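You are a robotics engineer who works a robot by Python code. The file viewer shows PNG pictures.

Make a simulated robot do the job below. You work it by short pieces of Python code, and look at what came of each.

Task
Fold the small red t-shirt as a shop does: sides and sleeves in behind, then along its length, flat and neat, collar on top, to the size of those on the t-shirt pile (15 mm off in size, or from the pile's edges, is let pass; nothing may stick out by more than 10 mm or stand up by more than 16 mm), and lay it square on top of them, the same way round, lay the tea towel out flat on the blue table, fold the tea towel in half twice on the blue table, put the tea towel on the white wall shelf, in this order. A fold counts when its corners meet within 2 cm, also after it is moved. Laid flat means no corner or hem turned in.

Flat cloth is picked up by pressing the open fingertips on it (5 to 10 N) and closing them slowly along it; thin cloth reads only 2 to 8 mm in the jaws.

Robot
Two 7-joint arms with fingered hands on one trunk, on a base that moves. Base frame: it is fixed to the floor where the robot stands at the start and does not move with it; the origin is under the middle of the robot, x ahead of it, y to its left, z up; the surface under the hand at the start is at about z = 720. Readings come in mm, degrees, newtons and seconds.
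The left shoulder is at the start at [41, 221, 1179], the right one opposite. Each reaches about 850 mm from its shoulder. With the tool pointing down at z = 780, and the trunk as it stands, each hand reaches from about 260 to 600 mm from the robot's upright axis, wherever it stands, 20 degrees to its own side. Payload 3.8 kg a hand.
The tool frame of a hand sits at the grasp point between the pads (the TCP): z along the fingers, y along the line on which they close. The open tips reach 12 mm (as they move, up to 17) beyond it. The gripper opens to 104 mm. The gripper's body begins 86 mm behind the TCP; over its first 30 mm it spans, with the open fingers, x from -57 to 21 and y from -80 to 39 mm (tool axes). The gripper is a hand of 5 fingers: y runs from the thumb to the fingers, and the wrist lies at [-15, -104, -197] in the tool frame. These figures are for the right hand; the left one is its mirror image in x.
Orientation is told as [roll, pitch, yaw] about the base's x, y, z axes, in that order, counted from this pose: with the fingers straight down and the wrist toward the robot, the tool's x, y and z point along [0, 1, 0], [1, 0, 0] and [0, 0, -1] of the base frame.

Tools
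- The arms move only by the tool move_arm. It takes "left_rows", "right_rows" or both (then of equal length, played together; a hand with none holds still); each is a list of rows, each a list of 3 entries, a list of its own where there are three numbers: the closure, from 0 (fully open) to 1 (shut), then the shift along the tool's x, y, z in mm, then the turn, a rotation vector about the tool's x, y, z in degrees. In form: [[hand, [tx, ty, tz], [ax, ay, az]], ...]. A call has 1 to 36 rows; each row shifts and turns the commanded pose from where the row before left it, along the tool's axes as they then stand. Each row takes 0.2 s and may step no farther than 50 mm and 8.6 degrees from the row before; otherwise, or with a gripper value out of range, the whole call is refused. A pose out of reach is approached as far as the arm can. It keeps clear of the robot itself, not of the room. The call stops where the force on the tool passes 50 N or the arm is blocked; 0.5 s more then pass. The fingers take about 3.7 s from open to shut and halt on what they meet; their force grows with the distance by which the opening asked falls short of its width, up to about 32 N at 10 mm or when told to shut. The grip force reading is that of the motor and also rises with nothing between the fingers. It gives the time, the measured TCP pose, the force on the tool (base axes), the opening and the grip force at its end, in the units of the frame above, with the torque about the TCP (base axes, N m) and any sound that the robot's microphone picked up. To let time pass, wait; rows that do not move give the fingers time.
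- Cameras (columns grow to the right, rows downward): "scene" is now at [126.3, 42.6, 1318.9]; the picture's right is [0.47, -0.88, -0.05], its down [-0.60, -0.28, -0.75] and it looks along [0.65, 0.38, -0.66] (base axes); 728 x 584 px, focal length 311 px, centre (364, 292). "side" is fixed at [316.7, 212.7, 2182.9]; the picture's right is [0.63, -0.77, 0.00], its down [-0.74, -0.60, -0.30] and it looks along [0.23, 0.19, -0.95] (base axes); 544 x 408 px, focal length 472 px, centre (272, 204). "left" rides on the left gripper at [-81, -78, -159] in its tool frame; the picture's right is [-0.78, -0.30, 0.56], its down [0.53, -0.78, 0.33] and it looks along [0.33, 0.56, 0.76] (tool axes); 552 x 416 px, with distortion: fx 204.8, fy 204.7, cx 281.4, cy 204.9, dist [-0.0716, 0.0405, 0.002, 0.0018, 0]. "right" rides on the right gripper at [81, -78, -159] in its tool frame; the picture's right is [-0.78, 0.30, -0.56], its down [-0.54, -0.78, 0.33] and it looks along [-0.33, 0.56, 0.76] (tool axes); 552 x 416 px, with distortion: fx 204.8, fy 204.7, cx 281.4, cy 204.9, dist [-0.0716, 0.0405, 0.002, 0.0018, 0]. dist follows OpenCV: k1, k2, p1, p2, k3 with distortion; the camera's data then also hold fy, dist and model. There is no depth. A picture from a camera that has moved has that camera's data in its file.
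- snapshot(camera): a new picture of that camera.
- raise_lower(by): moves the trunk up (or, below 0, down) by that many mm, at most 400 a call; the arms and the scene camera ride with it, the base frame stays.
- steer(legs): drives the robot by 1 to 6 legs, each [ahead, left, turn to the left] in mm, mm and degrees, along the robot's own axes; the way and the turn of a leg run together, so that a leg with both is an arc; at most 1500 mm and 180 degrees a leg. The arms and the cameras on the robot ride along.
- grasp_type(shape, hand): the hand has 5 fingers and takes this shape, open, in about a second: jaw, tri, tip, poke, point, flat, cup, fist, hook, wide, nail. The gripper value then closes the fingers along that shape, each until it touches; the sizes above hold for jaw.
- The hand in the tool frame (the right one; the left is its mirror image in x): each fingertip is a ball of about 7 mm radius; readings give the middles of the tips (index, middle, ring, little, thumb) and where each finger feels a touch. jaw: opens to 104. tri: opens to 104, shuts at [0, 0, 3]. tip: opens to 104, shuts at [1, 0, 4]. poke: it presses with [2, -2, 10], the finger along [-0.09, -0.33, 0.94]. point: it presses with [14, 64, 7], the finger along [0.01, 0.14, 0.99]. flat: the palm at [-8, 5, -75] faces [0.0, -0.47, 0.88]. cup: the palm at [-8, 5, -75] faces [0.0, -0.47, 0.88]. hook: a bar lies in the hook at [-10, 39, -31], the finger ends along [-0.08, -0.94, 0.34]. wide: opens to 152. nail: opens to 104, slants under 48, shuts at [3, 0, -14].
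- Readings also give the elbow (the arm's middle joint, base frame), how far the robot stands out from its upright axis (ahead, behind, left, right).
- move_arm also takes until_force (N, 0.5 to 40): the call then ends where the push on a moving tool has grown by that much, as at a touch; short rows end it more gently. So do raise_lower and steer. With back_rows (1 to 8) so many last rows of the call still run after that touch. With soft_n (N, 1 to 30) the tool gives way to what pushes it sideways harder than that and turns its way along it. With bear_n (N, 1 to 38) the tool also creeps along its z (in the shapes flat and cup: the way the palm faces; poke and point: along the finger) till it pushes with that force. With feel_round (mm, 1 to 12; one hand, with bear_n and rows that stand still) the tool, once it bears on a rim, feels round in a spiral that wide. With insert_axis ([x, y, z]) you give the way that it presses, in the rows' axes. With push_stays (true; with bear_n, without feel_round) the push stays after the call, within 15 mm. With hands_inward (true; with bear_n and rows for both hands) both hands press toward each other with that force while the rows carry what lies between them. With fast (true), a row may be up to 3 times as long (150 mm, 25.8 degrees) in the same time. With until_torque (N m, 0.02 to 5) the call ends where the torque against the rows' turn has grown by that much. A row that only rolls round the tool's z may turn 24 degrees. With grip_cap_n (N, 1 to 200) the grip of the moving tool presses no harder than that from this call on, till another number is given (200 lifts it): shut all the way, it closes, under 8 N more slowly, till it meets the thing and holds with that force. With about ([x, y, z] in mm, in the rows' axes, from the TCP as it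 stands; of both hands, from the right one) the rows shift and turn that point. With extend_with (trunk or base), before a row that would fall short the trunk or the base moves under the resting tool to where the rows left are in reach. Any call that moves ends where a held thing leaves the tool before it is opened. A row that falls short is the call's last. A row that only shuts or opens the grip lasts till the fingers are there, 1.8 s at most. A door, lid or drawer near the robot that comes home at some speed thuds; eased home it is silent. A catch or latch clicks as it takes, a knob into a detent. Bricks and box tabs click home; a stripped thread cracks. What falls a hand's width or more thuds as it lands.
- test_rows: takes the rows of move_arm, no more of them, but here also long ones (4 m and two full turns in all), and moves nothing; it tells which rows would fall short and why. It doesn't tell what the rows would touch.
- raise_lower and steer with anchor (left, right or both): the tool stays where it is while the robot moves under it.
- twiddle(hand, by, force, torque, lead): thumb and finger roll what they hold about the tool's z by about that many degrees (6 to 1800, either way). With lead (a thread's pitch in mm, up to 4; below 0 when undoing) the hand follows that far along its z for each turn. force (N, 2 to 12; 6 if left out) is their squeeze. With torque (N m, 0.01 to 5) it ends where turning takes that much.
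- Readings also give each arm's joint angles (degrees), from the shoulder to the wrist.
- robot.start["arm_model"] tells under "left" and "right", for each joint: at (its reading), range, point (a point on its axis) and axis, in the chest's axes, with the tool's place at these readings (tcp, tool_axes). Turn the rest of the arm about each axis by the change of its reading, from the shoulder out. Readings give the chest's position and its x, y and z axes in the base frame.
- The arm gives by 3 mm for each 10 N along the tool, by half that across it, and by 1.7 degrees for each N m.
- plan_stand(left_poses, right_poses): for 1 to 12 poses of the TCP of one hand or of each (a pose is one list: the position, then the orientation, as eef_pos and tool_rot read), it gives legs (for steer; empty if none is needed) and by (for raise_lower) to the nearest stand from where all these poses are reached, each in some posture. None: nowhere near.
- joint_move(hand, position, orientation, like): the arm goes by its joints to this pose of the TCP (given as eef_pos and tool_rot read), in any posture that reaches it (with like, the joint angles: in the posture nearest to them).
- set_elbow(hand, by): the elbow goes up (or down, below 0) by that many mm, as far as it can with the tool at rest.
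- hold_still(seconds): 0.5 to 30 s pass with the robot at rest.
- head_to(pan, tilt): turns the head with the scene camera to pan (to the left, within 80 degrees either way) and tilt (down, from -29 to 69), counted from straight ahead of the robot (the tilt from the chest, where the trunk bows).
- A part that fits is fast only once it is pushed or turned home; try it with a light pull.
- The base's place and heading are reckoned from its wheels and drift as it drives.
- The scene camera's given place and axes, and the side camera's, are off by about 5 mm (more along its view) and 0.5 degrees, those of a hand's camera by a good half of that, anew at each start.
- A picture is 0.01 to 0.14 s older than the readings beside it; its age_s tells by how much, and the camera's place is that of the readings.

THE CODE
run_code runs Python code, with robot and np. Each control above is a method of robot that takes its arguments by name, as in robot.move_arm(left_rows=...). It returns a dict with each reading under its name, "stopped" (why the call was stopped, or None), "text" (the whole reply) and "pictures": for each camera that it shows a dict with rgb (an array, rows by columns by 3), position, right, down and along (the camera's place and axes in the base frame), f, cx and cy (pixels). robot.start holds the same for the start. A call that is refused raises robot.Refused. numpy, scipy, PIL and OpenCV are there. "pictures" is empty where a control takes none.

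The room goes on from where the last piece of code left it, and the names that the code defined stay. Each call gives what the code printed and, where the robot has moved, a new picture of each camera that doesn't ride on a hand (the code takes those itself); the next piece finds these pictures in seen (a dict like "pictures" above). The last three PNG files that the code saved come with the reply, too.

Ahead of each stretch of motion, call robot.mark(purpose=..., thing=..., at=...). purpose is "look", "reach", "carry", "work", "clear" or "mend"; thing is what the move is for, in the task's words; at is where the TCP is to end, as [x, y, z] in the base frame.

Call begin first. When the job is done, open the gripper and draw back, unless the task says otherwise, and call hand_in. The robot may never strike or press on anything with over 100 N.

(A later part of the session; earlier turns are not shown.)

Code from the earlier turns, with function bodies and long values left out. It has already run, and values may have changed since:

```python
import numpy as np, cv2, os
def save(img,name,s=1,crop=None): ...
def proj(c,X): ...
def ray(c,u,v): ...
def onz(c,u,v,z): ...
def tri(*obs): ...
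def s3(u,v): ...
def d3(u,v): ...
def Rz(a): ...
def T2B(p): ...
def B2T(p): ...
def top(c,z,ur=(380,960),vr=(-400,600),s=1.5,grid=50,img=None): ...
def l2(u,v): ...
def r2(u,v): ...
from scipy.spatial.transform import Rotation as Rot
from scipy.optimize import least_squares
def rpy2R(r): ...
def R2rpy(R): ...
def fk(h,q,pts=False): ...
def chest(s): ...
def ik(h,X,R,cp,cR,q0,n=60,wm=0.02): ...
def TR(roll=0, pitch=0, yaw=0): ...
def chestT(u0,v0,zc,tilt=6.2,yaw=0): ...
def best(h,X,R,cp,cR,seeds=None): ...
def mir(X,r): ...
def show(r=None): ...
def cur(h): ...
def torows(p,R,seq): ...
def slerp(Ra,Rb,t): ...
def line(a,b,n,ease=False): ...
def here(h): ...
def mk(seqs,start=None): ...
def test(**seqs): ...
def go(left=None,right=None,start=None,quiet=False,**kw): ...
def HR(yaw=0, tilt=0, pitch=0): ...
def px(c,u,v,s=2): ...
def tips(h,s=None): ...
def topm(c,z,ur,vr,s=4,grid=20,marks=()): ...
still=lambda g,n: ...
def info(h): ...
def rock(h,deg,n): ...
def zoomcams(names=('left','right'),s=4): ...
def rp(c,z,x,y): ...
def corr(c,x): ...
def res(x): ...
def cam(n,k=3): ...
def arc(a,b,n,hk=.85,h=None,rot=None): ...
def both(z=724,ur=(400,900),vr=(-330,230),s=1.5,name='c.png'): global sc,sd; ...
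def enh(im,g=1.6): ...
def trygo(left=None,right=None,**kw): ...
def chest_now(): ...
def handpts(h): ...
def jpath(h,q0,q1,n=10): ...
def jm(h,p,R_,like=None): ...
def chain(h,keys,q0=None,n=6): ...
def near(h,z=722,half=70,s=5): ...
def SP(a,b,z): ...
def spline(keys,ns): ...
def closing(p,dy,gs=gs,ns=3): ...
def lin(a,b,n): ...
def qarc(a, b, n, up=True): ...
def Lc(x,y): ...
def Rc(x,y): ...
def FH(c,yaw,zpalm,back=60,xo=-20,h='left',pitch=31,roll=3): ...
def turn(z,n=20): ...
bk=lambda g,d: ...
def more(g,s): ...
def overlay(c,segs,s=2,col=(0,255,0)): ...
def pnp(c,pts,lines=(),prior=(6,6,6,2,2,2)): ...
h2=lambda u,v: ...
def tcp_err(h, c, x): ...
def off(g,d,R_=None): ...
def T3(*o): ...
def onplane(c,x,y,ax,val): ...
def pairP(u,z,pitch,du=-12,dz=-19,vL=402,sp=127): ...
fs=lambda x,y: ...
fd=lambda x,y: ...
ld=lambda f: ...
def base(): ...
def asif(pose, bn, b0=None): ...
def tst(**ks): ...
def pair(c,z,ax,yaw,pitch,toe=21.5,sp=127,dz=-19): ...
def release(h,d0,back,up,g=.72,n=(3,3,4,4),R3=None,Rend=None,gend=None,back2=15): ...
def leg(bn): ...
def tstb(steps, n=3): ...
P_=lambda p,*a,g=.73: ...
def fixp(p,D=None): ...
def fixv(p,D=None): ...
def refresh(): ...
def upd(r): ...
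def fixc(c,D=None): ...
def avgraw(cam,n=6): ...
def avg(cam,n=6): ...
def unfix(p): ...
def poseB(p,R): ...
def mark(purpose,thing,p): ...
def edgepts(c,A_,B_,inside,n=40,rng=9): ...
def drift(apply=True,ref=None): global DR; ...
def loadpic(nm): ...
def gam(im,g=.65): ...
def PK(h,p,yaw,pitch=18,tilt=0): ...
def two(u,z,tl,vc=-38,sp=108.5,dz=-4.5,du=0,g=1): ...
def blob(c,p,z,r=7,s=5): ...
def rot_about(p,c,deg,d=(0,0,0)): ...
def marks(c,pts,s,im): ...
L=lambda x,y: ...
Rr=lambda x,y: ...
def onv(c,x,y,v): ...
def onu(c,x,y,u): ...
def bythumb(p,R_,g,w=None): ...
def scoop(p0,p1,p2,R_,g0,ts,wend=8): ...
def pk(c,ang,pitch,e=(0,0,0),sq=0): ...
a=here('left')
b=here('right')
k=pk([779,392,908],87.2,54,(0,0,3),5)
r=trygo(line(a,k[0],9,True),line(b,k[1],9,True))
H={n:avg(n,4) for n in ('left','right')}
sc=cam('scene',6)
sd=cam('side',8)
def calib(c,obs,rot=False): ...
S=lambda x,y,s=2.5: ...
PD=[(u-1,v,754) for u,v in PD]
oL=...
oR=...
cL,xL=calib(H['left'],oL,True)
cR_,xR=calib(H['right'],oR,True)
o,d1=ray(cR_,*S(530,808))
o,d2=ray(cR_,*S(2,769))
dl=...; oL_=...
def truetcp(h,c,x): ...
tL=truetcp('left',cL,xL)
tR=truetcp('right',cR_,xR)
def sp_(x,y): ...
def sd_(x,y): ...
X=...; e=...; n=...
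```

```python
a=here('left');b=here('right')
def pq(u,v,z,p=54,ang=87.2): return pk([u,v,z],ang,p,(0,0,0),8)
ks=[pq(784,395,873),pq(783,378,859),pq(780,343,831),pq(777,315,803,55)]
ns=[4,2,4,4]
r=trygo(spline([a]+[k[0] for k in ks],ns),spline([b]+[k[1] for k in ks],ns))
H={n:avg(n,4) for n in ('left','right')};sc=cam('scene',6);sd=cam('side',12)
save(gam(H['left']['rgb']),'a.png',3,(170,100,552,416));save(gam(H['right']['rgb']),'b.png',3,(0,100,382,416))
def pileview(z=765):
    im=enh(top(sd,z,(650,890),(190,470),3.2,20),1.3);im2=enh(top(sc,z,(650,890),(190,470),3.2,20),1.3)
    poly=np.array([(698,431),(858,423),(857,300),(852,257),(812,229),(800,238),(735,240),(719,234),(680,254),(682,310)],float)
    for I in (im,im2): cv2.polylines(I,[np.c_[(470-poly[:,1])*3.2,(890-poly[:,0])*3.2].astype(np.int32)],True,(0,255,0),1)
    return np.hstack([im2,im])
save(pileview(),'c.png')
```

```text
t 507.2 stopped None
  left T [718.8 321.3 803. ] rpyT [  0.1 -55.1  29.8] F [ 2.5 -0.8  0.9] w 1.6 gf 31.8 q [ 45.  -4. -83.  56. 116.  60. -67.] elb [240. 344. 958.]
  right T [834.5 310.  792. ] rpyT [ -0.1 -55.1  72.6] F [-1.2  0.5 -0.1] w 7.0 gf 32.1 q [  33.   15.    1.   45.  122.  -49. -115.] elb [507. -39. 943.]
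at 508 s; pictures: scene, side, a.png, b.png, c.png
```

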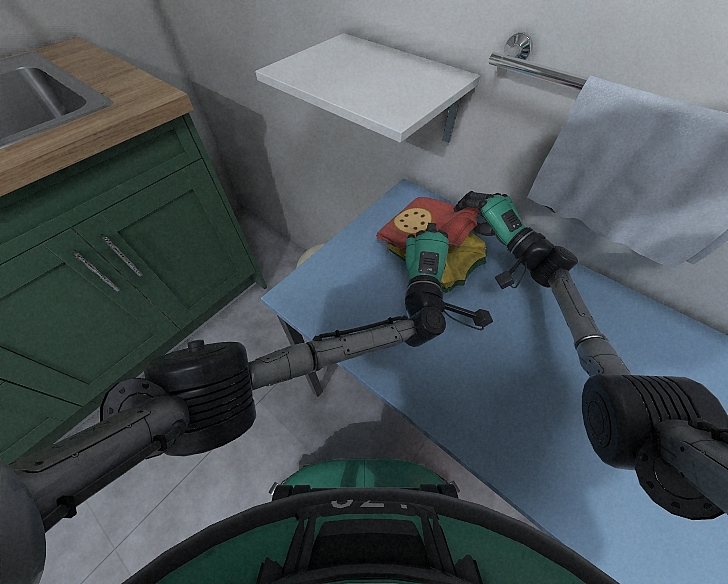

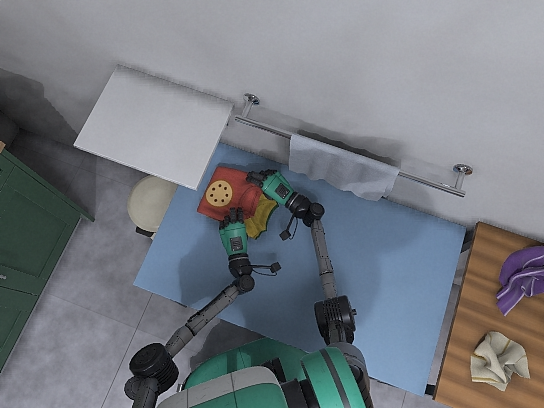

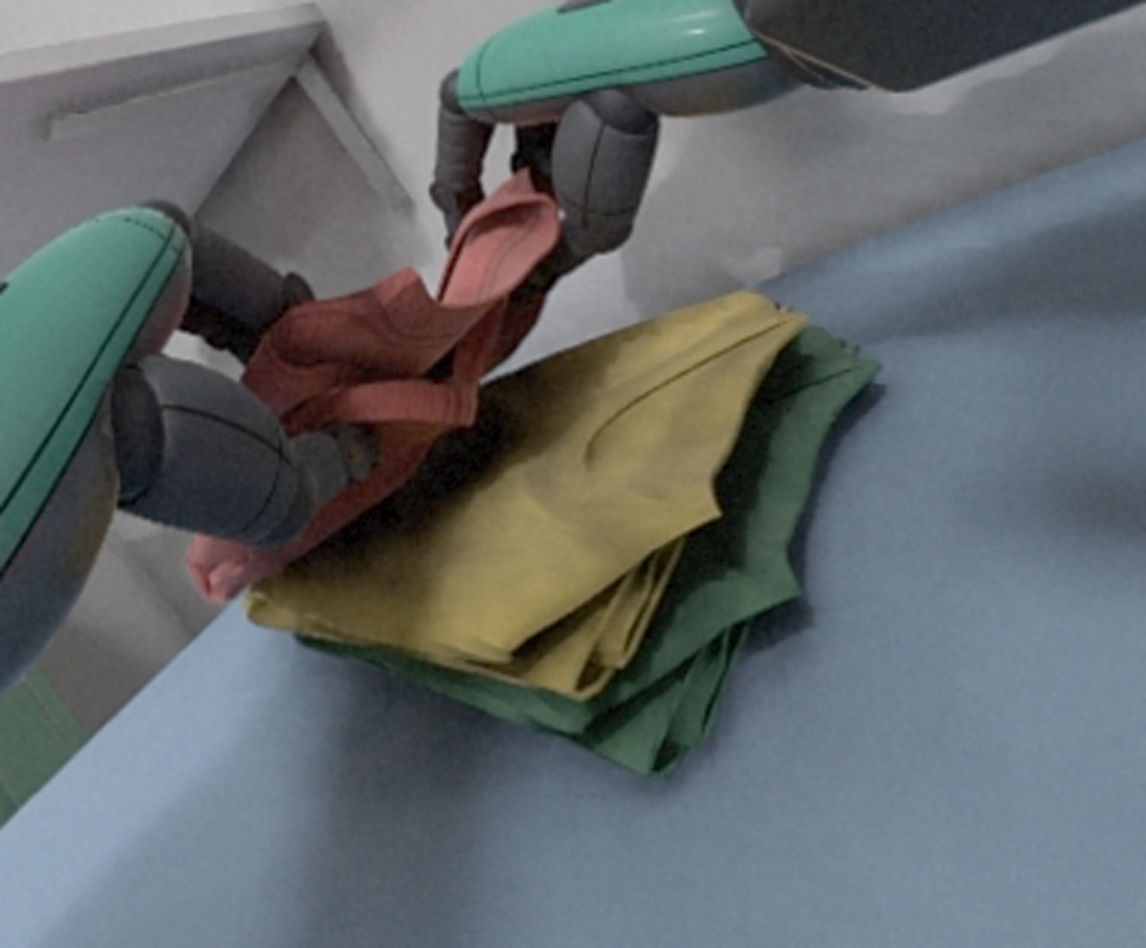

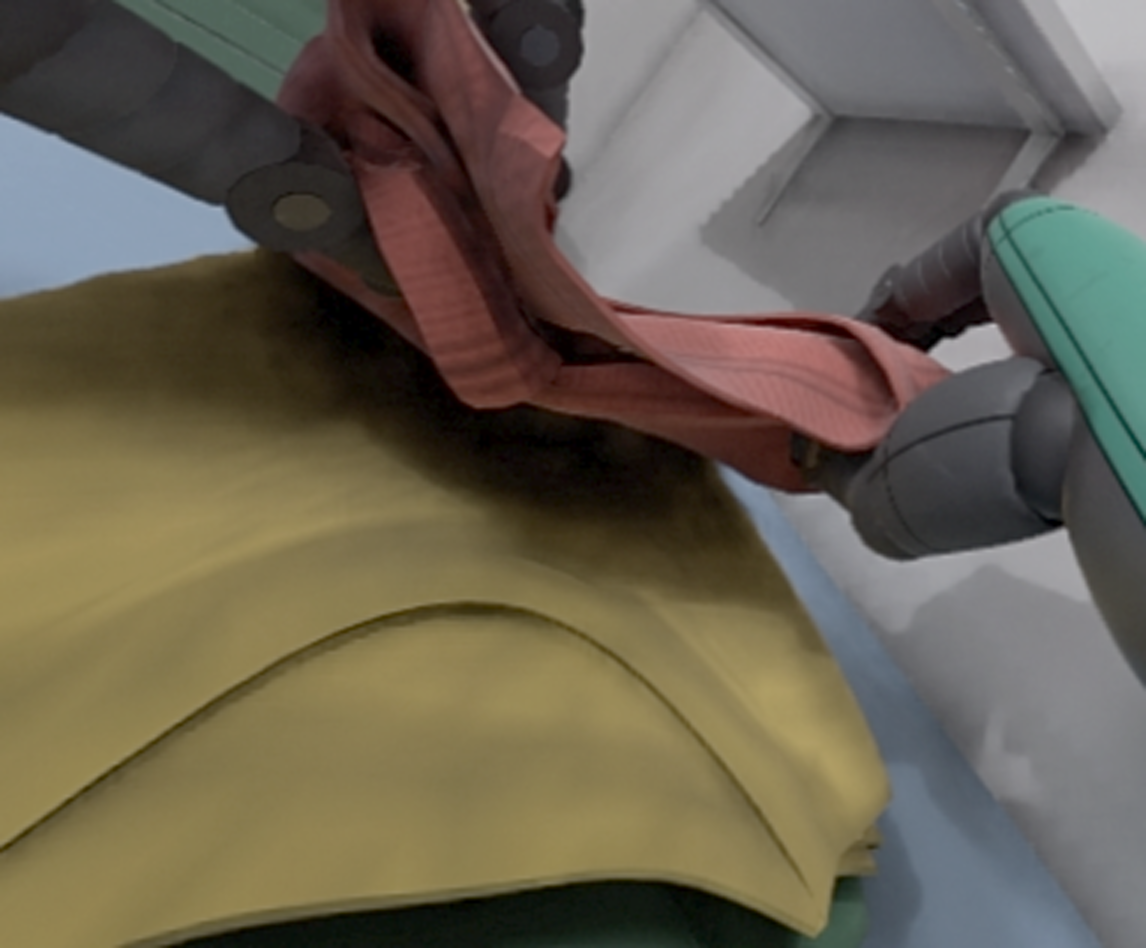

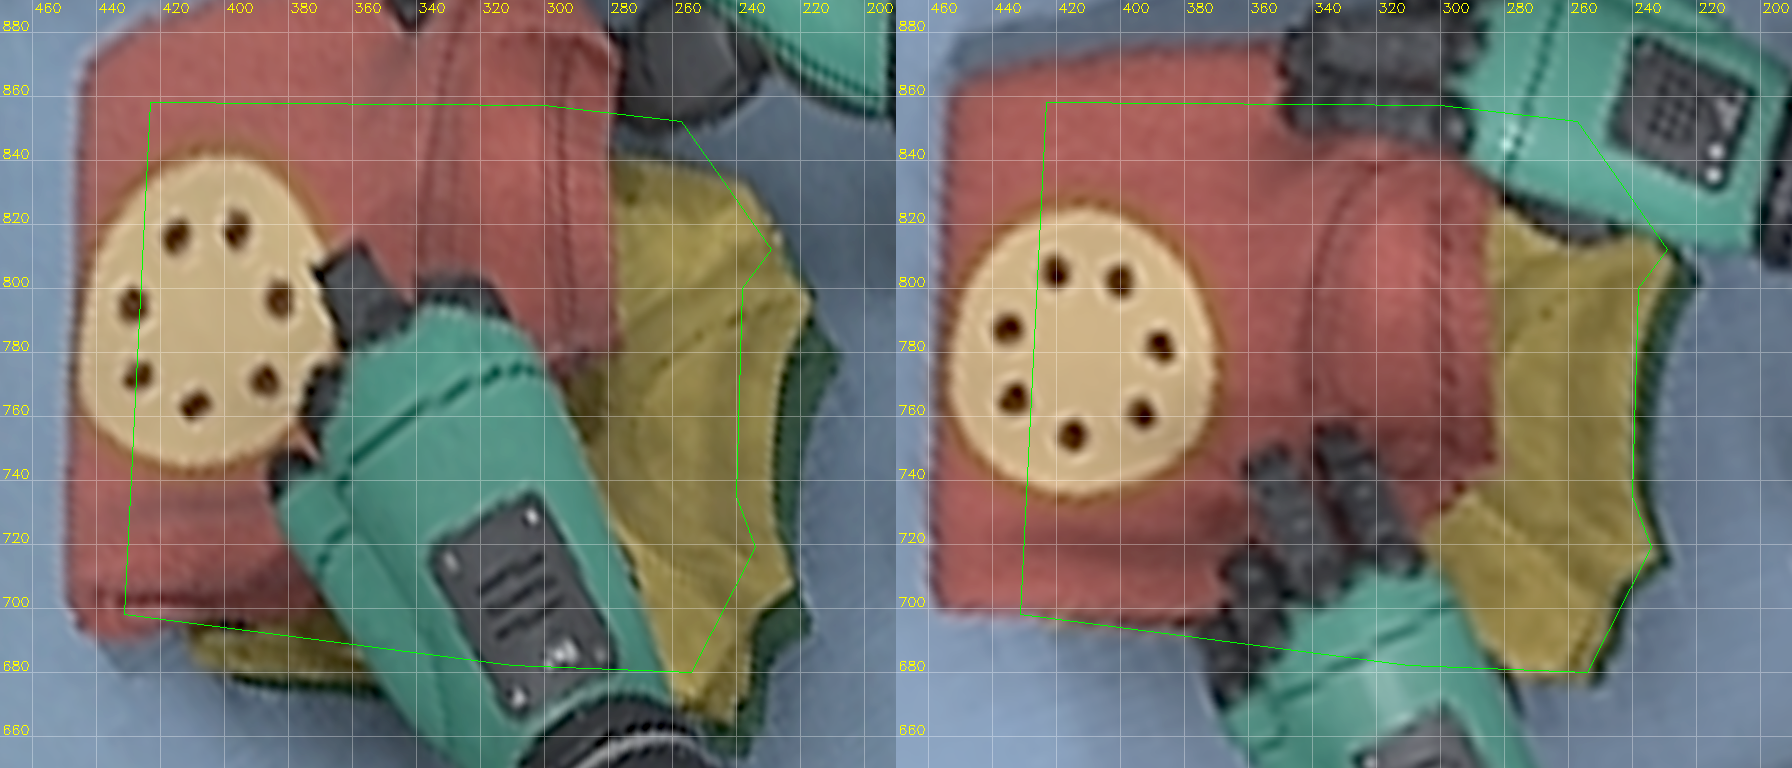

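```python
a=here('left');b=here('right')
ks=[pq(772,297,797,55),pq(769.5,288,780,55)]
ns=[5,4]
r=trygo(spline([a]+[k[0] for k in ks],ns),spline([b]+[k[1] for k in ks],ns))
H={n:avg(n,4) for n in ('left','right')};sc=cam('scene',6);sd=cam('side',12)
save(gam(H['left']['rgb']),'a.png',3,(170,100,552,416));save(gam(H['right']['rgb']),'b.png',3,(0,100,382,416))
save(pileview(),'c.png')
```

```text
t 510.5 stopped None
  left T [711.3 293.8 781.1] rpyT [  0.1 -55.2  29.8] F [ 2.6 -0.2  3.5] w 1.6 gf 32.2 q [ 44.  -9. -88.  50. 116.  63. -62.] elb [248. 323. 959.]
  right T [828.  282.4 770.1] rpyT [ -0.2 -55.2  72.6] F [-1.8  0.3  0.6] w 7.0 gf 32.1 q [  30.   15.    3.   44.  123.  -52. -118.] elb [501. -50. 938.]
at 510 s; pictures: scene, side, a.png, b.png, c.png
```

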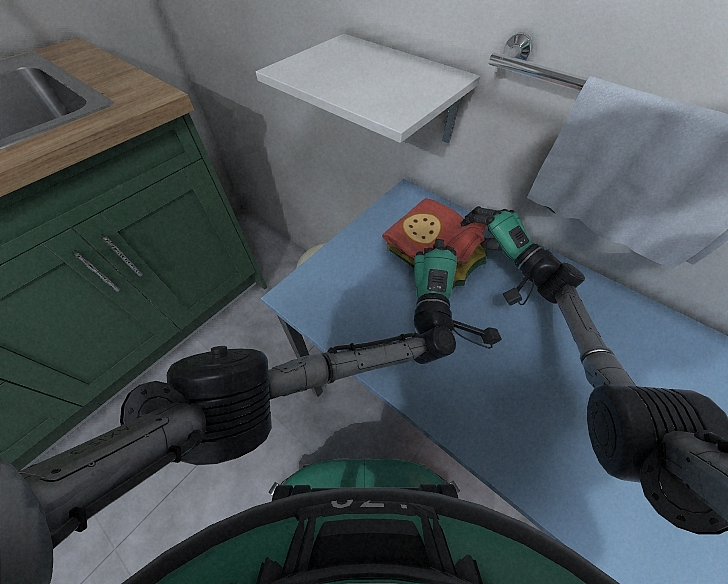

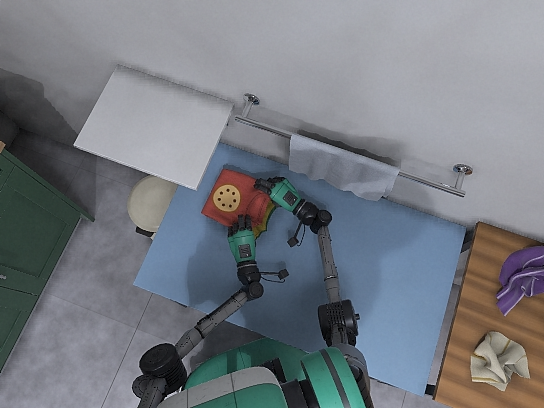

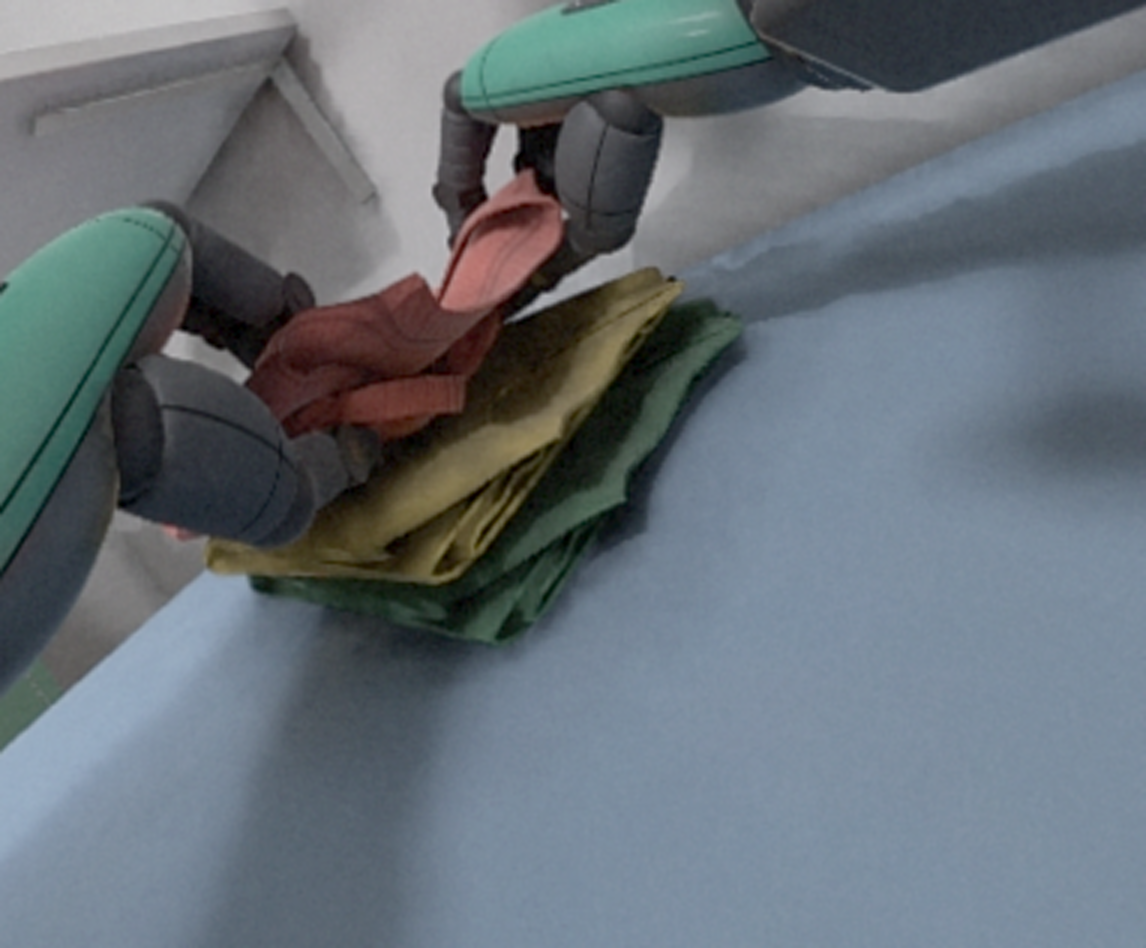

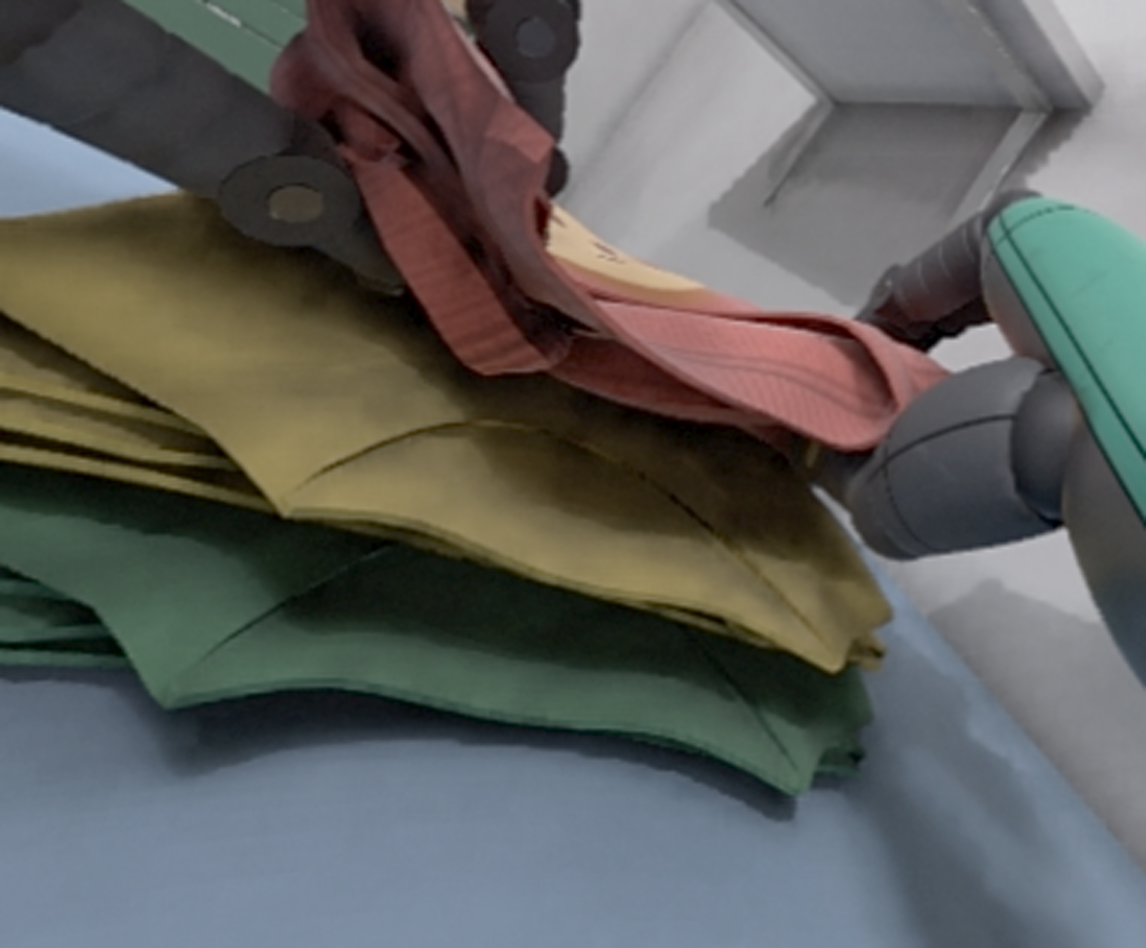

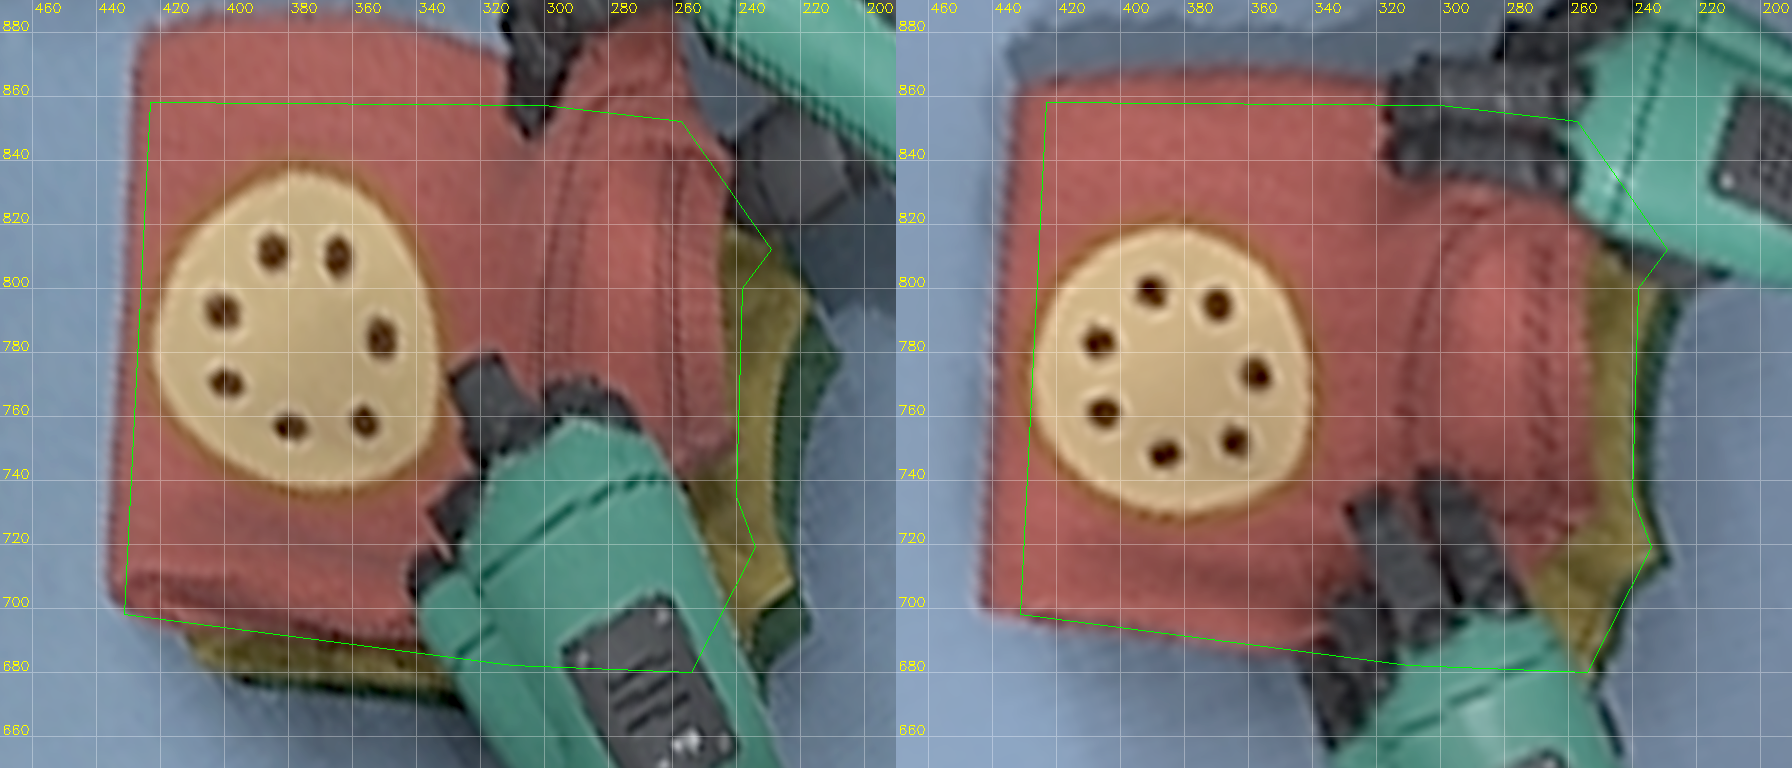

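```python
sL=release('left',[-1.5,-10,2.5],50,40,g=.7,n=(4,3,6,4));sR=release('right',[-1.5,-10,0.5],58,40,g=.7,n=(4,3,6,4))
mark('clear','small red t-shirt',sR[-1][0])
r=trygo(sL,sR)
H={n:avg(n,4) for n in ('left','right')};sc=cam('scene',8);sd=cam('side',12)
save(gam(H['left']['rgb']),'a.png',4,(200,130,470,350));save(gam(H['right']['rgb']),'b.png',4,(60,130,330,350))
save(pileview(),'c.png')
```

```text
t 514.3 stopped None
  left T [659.4 256.1 834.1] rpyT [  0.1 -54.9  29.9] F [ 1.3 -1.   0.3] w 32.4 gf 0.1 q [ 41.   1. -88.  78. 120.  72. -79.] elb [211. 358. 943.]
  right T [806.4 210.6 821.8] rpyT [  0.  -54.8  72.2] F [-0.8 -0.1  0.1] w 32.0 gf 0.1 q [  11.   26.    4.   73.  126.  -46. -103.] elb [ 463. -141.  924.]
at 514 s; pictures: scene, side, a.png, b.png, c.png
```

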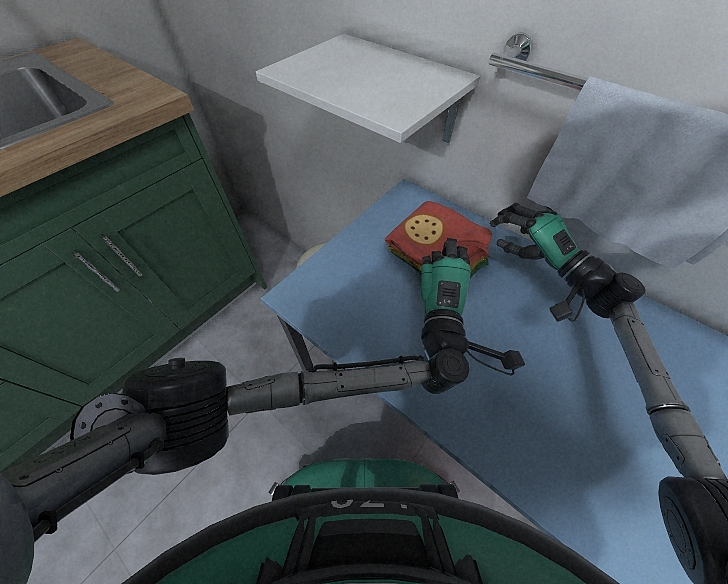

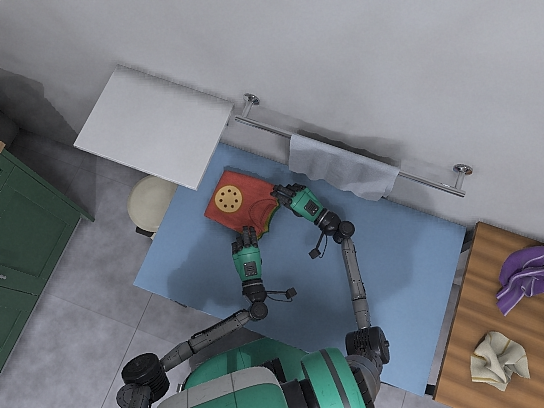

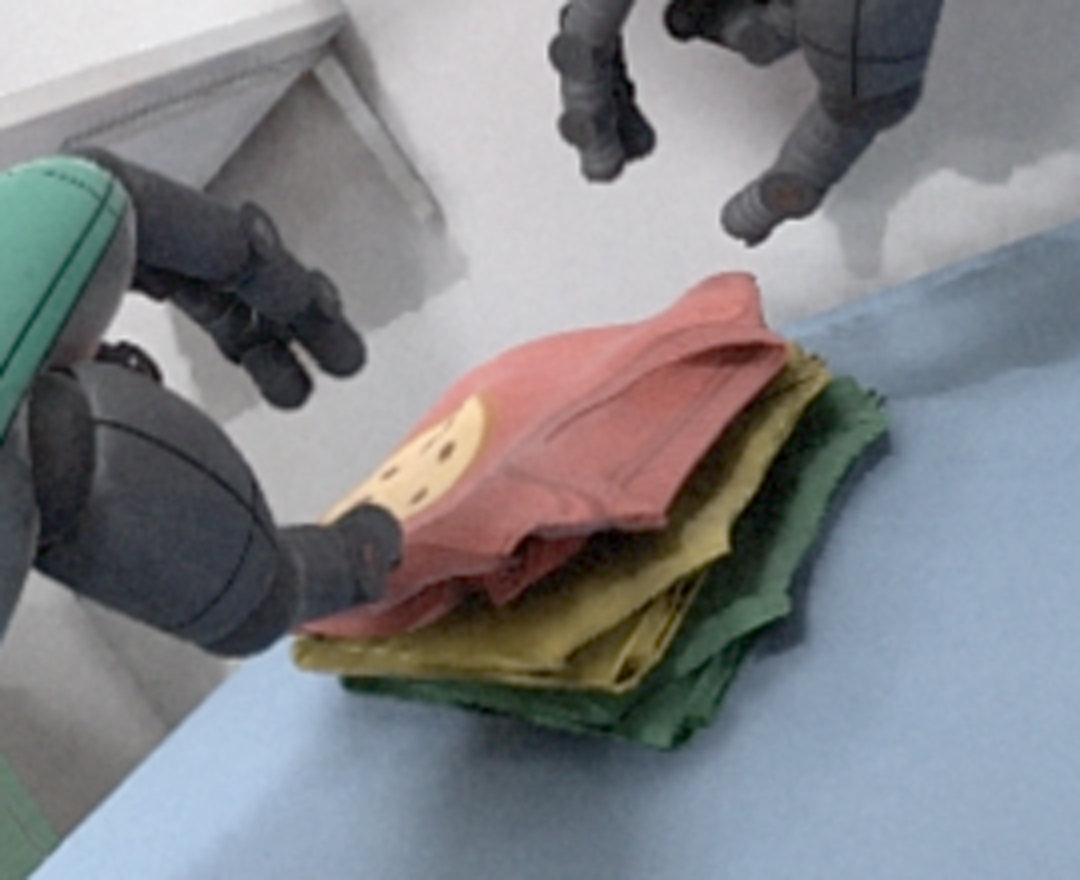

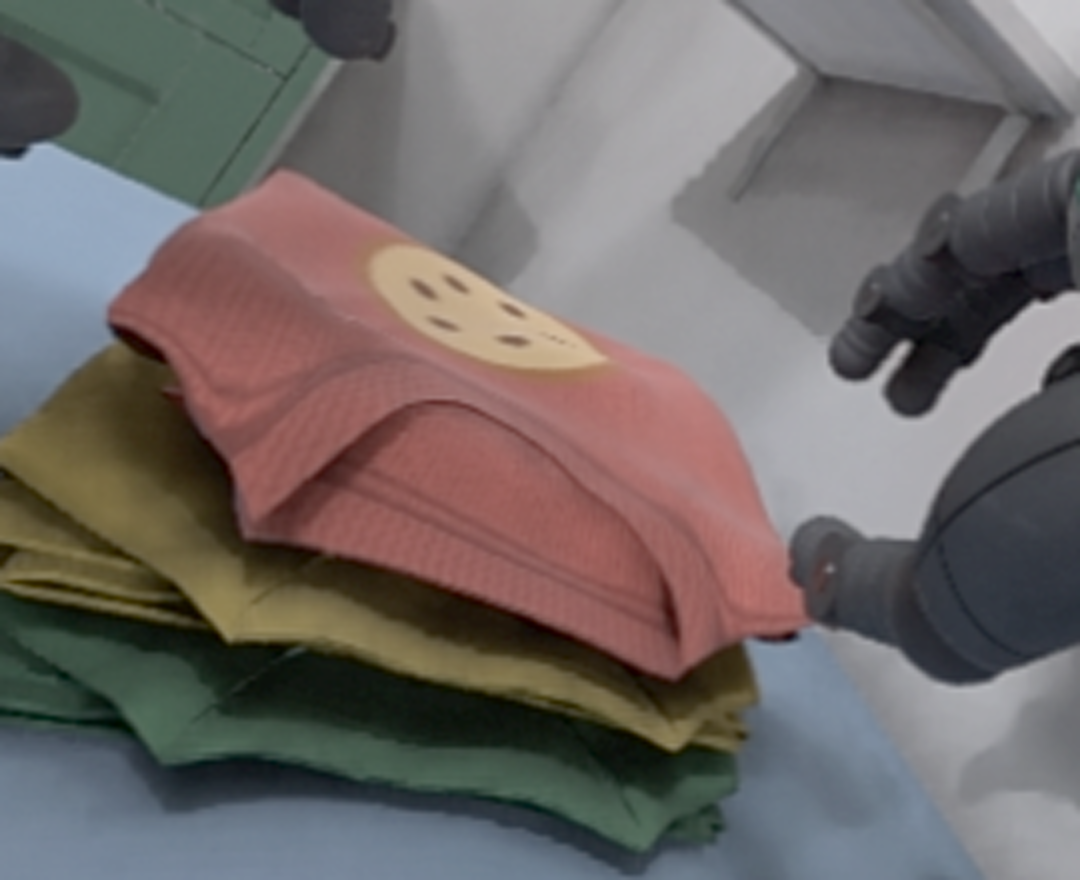

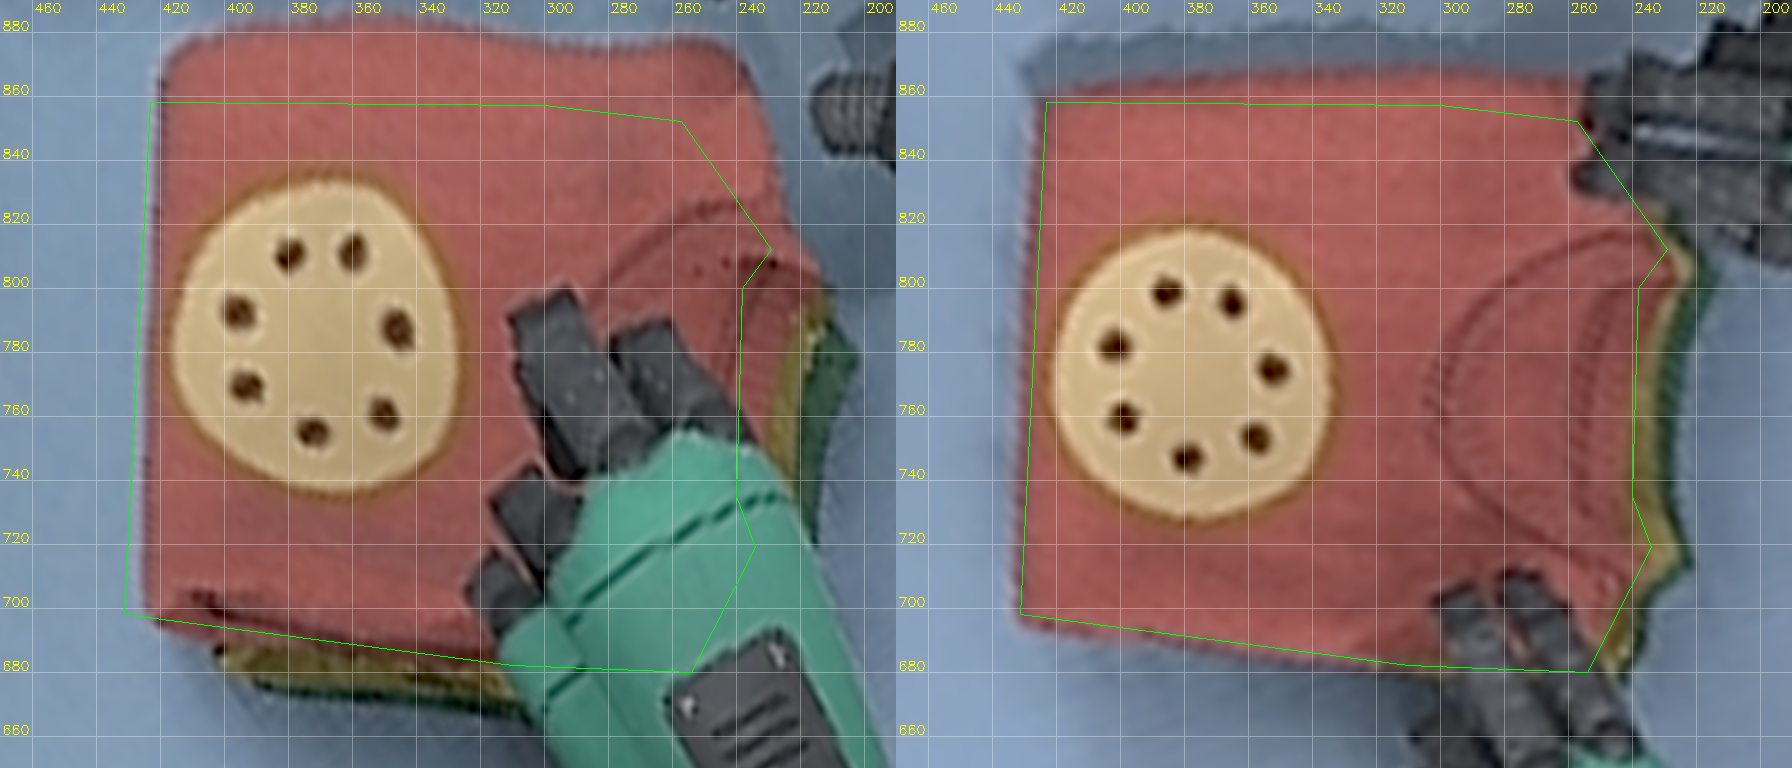

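```python
a=here('left');b=here('right')
r=trygo(spline([a,P_([590,270,850],22,0,46,g=.4)],[6]),spline([b,P_([765,125,850],68,0,46,g=.4)],[6]))
drift()
H={n:avg(n,8) for n in ('left','right')};sc=cam('scene',16);sd=cam('side',20)
save(gam(H['left']['rgb']),'a.png',6,(220,170,420,330));save(gam(H['right']['rgb']),'b.png',6,(110,160,310,320))
save(pileview(),'c.png')
```

```text
t 516.0 stopped None
  left T [589.8 269.3 849.2] rpyT [  0.1 -45.9  21.7] F [ 1.2 -0.8  0.5] w 60.8 gf 0.1 q [ 40.  20. -86. 105. 132.  68. -91.] elb [145. 427. 948.]
  right T [765.5 125.1 849.7] rpyT [ -0.3 -46.1  68.2] F [-0.8  0.3  0.1] w 60.5 gf 0.1 q [-13.  37.  12.  99. 123. -34. -87.] elb [ 419. -246.  957.]
drift [-13.91  -3.25  -0.5 ] n 56 mad 0.52
at 516 s; pictures: scene, side, a.png, b.png, c.png
```

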